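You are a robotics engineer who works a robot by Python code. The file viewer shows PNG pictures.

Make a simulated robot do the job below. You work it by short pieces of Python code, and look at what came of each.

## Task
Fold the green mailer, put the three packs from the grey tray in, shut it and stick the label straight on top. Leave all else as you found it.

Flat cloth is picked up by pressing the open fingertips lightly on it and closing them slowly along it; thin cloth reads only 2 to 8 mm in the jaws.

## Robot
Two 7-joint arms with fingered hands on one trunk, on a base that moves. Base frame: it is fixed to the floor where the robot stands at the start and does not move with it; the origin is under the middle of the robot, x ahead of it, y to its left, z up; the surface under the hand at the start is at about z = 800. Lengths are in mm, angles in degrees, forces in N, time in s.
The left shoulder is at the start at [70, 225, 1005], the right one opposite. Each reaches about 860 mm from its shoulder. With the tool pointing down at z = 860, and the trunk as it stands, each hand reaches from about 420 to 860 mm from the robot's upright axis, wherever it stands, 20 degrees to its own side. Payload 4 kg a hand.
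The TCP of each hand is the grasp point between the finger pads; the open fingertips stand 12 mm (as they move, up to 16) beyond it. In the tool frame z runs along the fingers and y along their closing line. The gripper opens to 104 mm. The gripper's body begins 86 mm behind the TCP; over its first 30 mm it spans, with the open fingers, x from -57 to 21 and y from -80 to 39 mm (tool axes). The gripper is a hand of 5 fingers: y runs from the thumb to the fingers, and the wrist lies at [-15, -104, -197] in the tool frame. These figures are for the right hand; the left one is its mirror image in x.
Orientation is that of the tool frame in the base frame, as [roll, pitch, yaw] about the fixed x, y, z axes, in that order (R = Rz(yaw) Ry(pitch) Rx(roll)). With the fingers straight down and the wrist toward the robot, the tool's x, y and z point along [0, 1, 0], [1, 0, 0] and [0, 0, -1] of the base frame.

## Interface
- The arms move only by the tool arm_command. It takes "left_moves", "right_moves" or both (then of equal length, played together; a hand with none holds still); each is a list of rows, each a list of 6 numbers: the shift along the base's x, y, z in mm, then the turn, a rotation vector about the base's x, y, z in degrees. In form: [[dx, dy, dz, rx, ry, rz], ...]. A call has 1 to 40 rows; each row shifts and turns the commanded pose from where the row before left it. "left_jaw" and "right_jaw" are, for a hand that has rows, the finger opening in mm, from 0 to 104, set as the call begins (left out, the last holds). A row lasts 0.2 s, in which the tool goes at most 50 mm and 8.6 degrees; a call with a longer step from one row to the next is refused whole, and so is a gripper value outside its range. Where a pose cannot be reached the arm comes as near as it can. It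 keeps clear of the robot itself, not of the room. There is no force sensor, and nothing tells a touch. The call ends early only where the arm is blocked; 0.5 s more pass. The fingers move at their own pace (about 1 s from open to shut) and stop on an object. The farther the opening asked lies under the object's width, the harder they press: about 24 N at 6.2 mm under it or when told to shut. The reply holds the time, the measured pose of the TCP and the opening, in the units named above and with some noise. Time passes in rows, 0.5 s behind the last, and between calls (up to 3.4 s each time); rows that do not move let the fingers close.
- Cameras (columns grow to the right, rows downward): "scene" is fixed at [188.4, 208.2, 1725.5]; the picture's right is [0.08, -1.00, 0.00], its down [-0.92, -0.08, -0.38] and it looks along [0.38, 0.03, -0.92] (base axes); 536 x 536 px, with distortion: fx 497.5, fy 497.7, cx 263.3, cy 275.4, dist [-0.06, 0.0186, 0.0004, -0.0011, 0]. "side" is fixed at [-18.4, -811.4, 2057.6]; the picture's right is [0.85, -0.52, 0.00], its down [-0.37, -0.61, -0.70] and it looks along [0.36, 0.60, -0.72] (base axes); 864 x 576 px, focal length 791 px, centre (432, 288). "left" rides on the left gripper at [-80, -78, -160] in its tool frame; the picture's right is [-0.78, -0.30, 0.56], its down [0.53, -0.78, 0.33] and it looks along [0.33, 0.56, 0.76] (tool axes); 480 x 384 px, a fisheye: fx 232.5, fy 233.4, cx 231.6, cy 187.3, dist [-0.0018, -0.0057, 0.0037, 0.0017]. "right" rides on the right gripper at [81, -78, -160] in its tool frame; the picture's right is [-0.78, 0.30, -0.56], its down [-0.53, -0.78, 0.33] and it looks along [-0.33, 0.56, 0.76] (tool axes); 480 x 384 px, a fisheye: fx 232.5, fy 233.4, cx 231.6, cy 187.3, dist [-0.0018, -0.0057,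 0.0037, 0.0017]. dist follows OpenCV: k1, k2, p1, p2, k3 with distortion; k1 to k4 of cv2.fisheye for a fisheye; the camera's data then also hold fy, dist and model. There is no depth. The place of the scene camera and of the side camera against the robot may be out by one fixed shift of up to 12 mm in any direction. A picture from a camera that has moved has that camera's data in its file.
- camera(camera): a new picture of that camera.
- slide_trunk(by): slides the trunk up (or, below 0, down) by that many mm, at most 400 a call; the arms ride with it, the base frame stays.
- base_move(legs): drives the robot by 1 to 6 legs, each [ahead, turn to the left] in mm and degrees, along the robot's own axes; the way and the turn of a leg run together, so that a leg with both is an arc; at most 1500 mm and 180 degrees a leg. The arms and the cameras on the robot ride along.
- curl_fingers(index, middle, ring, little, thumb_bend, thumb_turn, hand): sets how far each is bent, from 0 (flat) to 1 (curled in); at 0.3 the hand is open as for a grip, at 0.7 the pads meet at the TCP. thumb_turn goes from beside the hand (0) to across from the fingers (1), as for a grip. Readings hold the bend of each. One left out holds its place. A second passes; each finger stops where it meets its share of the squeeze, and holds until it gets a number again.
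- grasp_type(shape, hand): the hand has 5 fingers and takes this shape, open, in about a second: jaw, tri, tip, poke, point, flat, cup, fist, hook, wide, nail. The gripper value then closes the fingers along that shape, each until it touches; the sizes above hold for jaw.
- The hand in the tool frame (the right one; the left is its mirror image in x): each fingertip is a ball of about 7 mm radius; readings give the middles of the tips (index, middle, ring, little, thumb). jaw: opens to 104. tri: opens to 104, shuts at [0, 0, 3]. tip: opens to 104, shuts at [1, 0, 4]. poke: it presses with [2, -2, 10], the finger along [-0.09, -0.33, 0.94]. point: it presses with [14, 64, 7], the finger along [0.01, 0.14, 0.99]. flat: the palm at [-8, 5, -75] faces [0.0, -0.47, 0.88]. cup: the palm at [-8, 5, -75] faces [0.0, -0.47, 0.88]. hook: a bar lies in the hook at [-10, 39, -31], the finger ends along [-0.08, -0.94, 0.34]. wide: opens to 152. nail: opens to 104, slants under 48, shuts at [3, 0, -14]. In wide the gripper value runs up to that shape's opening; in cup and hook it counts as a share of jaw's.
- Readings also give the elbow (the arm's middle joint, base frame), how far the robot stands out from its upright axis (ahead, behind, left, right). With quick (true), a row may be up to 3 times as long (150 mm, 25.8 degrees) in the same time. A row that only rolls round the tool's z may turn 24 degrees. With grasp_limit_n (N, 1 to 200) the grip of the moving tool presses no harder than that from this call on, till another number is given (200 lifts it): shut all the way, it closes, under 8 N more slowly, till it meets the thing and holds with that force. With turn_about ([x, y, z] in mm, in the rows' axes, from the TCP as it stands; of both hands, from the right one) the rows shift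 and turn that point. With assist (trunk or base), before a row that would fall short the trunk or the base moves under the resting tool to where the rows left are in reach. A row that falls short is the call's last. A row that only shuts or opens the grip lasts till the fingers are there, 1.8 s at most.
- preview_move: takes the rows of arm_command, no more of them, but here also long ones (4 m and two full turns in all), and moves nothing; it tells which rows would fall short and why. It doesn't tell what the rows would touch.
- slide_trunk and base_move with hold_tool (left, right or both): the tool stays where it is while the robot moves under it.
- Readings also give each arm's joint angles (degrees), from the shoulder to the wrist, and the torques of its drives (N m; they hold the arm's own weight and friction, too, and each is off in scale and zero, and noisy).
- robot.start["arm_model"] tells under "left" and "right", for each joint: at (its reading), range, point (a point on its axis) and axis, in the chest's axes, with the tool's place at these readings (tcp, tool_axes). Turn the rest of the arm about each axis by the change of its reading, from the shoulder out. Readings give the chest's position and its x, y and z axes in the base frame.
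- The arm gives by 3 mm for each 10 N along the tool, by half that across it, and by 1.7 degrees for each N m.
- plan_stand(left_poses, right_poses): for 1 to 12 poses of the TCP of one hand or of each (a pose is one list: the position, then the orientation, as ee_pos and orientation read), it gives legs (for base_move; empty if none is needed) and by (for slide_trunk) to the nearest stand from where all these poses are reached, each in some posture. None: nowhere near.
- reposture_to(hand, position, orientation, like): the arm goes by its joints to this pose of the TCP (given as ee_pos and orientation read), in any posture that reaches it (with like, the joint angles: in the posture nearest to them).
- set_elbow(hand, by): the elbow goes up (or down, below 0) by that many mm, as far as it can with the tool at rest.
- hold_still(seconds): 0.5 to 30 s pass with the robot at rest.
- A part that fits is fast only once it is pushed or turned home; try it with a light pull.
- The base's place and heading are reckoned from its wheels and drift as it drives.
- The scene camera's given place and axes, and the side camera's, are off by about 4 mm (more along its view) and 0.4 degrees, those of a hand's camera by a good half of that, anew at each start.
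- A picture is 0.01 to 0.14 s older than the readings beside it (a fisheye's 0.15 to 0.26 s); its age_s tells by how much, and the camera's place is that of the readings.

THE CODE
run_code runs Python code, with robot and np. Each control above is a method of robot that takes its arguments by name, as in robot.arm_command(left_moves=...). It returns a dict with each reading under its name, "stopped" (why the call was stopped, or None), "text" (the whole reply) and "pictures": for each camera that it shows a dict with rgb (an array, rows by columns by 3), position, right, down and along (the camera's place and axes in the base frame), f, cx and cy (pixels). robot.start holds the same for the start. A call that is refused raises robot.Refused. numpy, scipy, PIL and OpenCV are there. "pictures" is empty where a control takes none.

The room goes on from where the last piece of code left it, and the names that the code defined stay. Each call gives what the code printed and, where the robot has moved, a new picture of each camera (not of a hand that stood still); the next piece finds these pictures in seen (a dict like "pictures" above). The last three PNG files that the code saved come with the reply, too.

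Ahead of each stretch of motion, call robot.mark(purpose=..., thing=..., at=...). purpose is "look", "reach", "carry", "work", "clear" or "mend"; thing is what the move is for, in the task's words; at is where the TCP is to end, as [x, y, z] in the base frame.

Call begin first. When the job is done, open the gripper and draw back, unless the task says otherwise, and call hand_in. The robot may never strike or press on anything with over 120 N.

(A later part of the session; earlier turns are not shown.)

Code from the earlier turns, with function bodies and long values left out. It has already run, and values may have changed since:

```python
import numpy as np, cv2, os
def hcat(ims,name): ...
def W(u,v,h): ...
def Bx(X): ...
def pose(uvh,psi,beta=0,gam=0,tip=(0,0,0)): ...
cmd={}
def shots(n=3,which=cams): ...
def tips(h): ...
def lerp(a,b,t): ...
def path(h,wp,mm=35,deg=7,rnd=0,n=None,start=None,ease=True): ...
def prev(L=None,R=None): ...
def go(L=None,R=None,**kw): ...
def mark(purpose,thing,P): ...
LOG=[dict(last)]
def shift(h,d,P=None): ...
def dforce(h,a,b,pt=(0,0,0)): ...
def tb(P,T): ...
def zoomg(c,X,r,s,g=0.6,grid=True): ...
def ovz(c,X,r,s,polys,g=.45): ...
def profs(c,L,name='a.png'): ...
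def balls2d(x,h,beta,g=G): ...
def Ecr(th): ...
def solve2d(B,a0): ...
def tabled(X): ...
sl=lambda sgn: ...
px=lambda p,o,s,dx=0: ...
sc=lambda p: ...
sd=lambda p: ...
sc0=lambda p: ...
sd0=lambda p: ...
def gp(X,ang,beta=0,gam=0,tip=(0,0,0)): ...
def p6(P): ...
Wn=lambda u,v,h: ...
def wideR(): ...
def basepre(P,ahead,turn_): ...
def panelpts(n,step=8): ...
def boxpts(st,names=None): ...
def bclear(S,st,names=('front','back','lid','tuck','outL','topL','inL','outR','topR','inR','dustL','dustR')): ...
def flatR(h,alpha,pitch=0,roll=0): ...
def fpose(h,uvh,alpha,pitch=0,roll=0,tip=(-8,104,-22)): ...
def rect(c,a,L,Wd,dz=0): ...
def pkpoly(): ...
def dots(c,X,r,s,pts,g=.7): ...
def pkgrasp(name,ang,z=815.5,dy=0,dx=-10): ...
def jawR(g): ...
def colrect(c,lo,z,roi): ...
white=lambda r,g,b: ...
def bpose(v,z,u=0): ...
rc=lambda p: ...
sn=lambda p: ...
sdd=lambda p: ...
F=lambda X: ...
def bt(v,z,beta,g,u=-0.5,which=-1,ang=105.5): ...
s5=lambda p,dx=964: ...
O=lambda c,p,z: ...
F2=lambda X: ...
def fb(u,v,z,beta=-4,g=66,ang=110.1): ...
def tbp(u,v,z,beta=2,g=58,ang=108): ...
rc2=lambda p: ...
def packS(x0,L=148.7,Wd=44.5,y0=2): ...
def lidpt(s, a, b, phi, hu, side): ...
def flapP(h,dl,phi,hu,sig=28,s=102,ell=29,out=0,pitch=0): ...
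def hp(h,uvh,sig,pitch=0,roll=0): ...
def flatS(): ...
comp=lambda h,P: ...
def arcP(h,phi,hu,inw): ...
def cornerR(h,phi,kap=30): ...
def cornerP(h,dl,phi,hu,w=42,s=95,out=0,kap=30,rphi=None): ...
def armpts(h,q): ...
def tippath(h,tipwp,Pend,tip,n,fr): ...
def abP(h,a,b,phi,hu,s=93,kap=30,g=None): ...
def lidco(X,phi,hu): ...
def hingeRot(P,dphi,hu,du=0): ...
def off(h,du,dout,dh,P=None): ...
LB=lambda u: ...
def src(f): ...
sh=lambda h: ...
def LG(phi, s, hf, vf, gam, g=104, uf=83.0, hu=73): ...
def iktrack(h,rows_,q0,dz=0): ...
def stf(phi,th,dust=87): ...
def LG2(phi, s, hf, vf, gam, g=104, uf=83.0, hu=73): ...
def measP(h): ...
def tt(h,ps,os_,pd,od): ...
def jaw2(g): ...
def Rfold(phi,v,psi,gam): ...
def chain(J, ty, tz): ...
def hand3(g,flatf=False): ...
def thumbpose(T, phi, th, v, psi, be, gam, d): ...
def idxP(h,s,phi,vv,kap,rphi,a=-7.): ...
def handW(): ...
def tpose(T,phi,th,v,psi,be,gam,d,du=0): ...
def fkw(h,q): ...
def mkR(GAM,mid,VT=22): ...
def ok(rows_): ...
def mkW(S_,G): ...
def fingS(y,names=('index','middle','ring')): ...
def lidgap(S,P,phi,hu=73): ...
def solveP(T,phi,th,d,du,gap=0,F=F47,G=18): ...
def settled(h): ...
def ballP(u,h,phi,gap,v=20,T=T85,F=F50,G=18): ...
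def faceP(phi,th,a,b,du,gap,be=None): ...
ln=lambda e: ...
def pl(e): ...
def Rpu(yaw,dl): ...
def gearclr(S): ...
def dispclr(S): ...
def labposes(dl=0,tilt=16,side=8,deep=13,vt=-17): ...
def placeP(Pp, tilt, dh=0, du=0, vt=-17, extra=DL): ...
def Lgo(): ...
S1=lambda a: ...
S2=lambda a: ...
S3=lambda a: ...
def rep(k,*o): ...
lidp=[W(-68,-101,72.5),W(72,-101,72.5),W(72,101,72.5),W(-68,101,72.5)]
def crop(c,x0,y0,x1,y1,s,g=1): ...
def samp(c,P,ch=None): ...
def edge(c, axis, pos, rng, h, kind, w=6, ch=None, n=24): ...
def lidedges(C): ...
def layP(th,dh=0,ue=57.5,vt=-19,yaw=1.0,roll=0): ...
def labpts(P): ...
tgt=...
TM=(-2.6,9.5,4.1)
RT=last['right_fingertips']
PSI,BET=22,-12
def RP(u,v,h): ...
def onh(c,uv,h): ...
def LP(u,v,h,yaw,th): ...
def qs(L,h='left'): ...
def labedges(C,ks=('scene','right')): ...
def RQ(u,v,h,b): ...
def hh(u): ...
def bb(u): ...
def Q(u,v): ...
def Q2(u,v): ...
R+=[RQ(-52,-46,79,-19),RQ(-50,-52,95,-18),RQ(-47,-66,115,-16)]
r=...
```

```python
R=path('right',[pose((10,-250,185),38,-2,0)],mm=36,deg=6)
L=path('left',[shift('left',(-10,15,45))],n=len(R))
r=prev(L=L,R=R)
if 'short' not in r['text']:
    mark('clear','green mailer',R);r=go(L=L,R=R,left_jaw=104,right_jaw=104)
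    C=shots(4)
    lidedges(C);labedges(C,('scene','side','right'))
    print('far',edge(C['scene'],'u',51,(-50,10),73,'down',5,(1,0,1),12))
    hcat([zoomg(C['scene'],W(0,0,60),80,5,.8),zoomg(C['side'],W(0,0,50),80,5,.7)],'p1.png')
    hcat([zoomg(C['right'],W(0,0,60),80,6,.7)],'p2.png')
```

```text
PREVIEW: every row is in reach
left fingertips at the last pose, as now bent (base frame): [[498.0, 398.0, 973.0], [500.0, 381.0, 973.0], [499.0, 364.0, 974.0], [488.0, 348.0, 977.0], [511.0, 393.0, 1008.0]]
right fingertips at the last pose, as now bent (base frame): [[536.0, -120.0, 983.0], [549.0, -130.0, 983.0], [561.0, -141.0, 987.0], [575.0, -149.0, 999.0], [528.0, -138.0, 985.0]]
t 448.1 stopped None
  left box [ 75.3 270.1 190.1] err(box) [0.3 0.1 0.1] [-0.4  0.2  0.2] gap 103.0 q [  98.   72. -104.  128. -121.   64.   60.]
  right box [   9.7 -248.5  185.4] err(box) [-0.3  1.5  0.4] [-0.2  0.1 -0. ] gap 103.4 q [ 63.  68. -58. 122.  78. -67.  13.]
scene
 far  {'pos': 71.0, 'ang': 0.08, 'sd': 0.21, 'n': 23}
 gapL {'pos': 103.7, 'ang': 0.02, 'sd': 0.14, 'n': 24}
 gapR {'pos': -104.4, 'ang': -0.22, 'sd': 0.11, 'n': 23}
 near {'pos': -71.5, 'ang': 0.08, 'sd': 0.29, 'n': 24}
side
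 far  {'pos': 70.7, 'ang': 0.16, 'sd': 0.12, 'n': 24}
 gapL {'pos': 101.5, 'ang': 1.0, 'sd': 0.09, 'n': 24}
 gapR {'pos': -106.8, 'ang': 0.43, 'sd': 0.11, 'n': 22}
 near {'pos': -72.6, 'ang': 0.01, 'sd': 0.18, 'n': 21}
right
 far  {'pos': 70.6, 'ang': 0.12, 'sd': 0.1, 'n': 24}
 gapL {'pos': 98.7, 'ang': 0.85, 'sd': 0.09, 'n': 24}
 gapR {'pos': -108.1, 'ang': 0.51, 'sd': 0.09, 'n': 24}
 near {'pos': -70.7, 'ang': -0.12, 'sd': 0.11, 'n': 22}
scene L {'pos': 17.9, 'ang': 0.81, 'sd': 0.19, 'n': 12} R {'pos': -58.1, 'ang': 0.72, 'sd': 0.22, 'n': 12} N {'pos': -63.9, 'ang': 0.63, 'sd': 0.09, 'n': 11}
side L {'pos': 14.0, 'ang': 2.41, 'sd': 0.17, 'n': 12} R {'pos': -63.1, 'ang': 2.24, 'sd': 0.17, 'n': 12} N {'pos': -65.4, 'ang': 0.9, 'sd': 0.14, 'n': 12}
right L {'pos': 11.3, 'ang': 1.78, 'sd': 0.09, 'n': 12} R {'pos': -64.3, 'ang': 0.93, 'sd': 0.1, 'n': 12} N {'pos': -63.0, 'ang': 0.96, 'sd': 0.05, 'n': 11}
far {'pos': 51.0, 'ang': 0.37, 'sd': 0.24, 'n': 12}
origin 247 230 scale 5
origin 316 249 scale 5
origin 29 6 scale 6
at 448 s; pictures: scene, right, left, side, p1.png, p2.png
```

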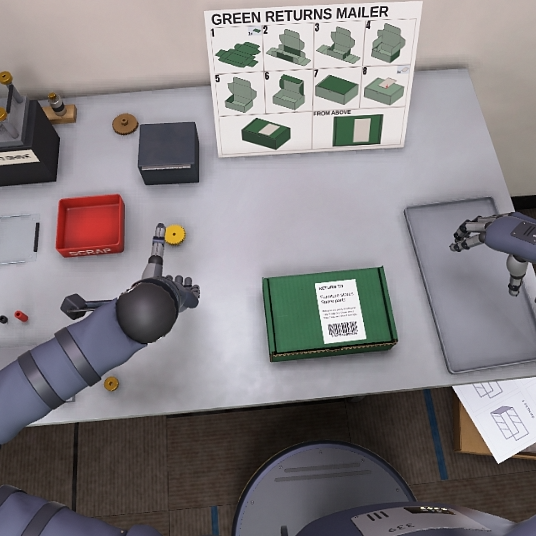

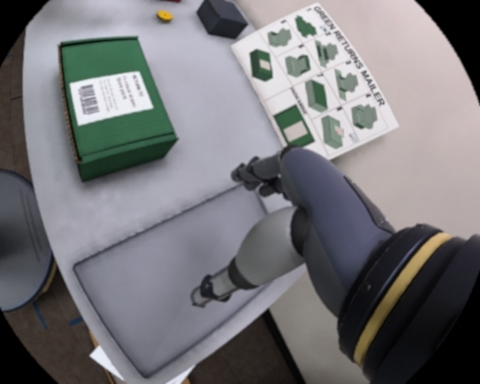

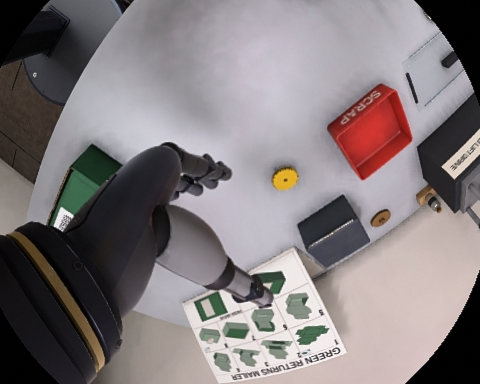

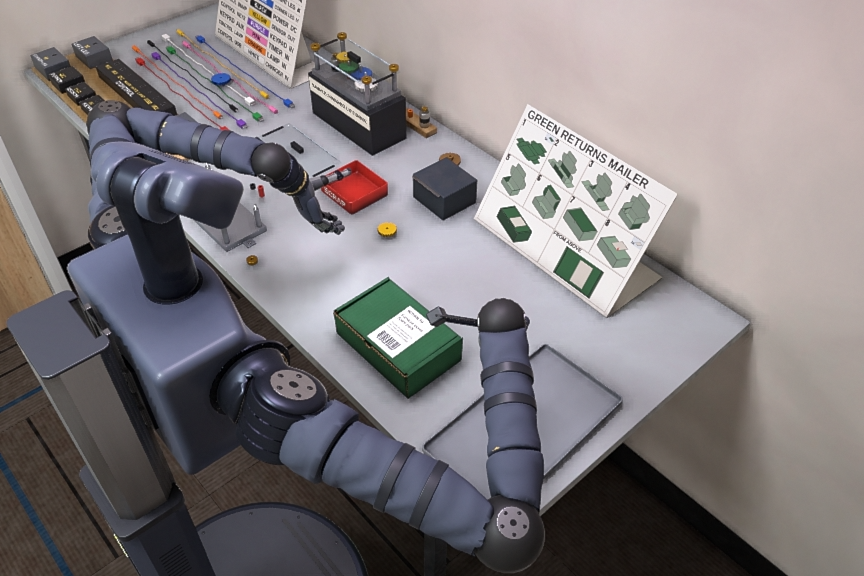

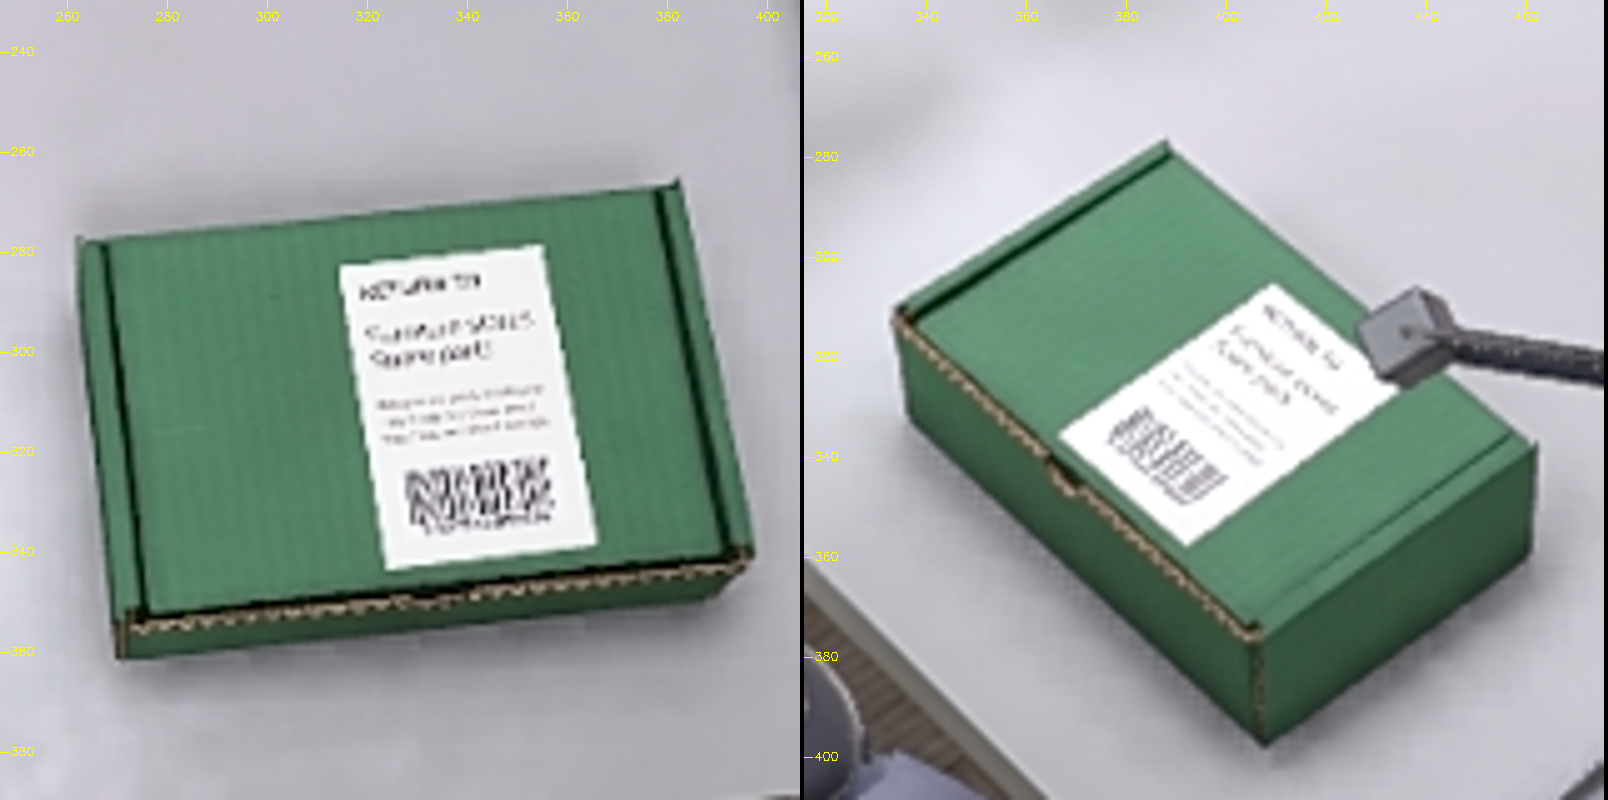

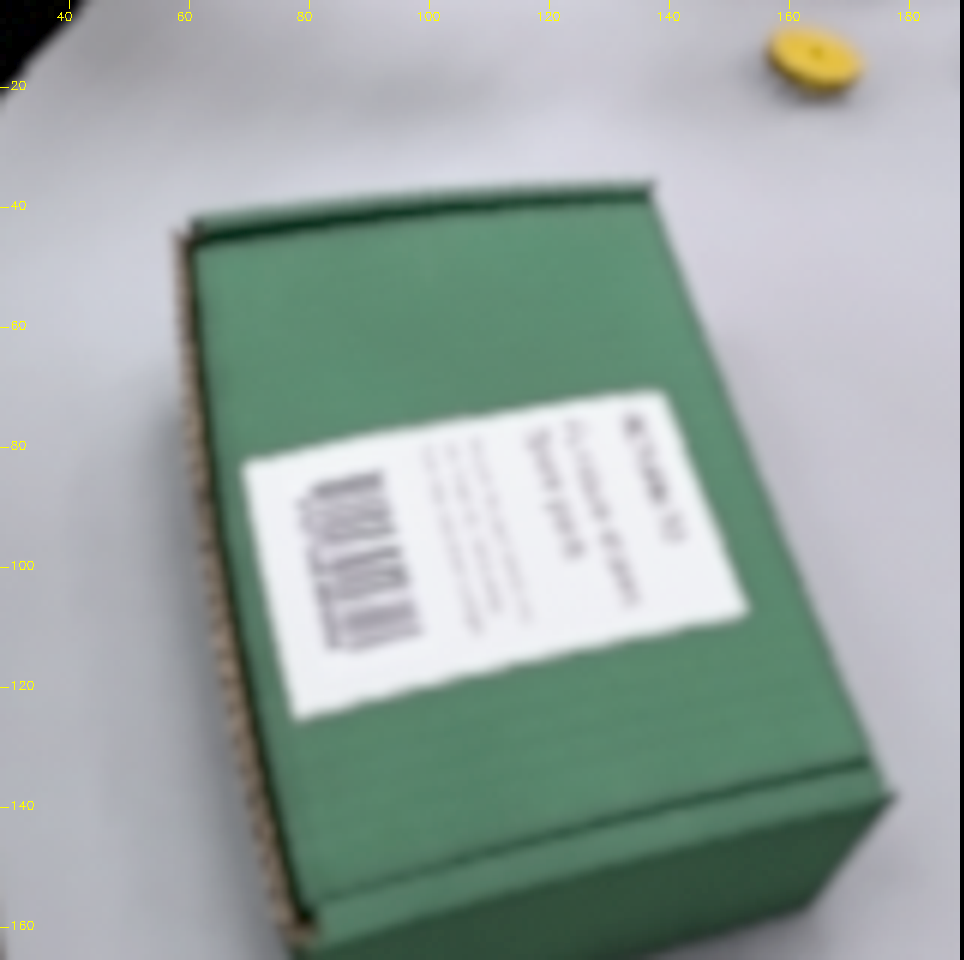

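```python
S0=robot.start['pictures']
u8=lambda a:np.clip(a,0,255).astype('uint8')
hcat([u8(S0['scene']['rgb']),u8(C['scene']['rgb'])],'a.png')
hcat([u8(S0['side']['rgb']),u8(C['side']['rgb'])],'b.png')
```

```text
at 448 s; pictures: a.png, b.png
```

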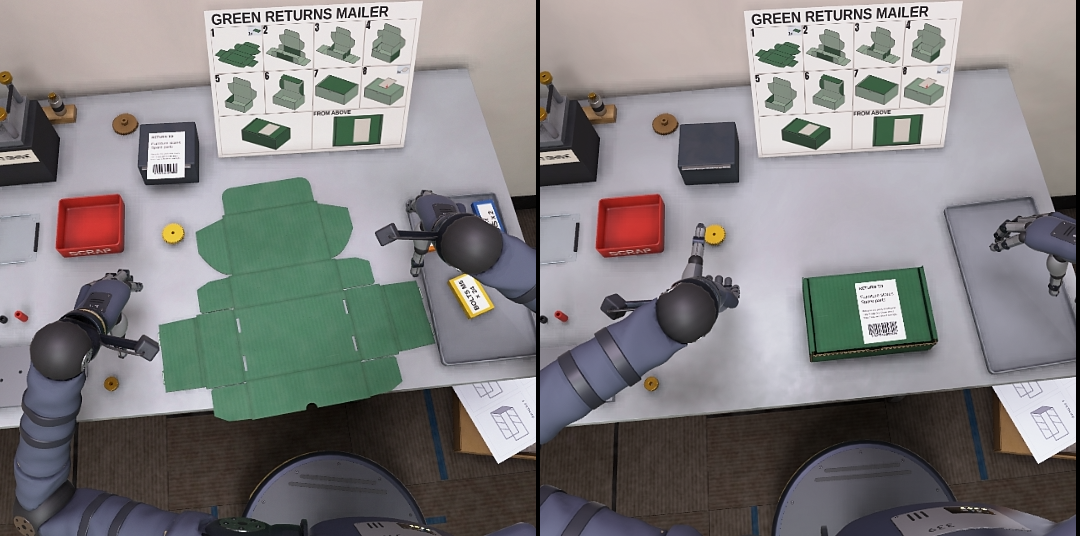

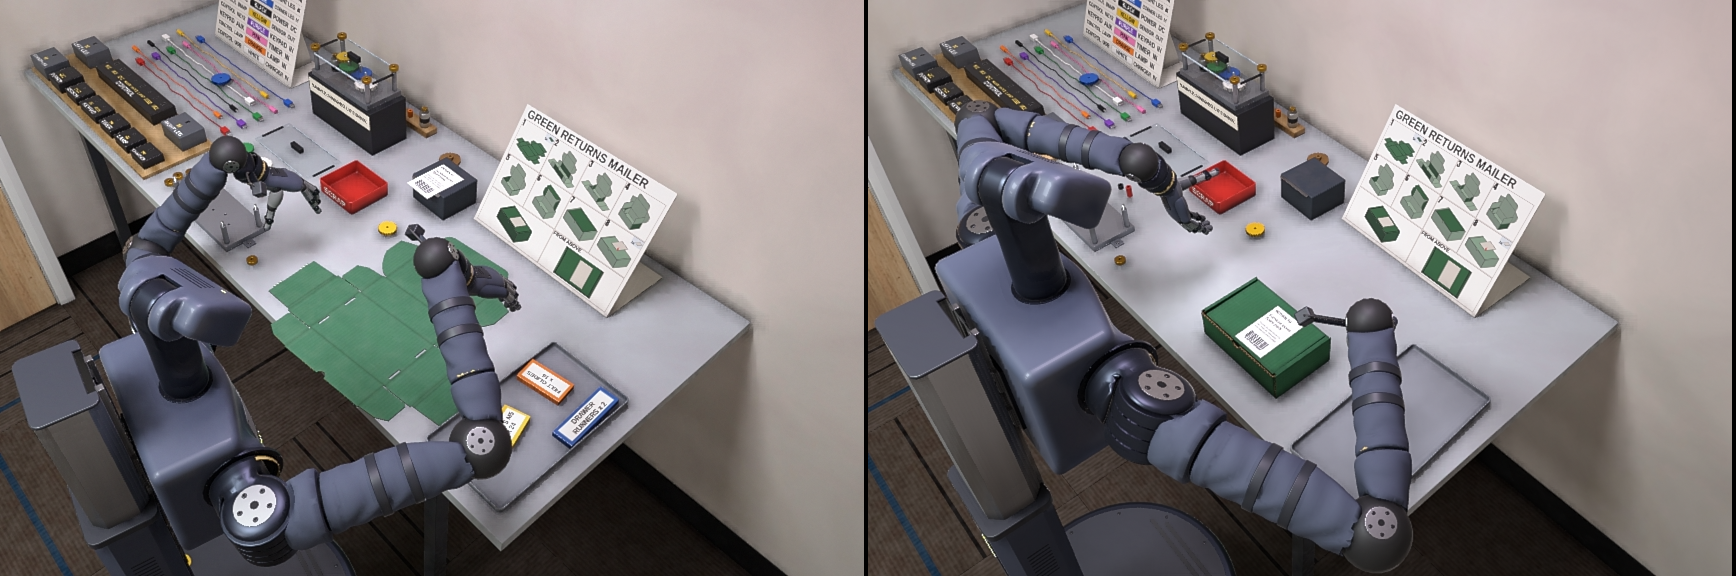

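Request:
hand_in()

```text
Handed in.
```

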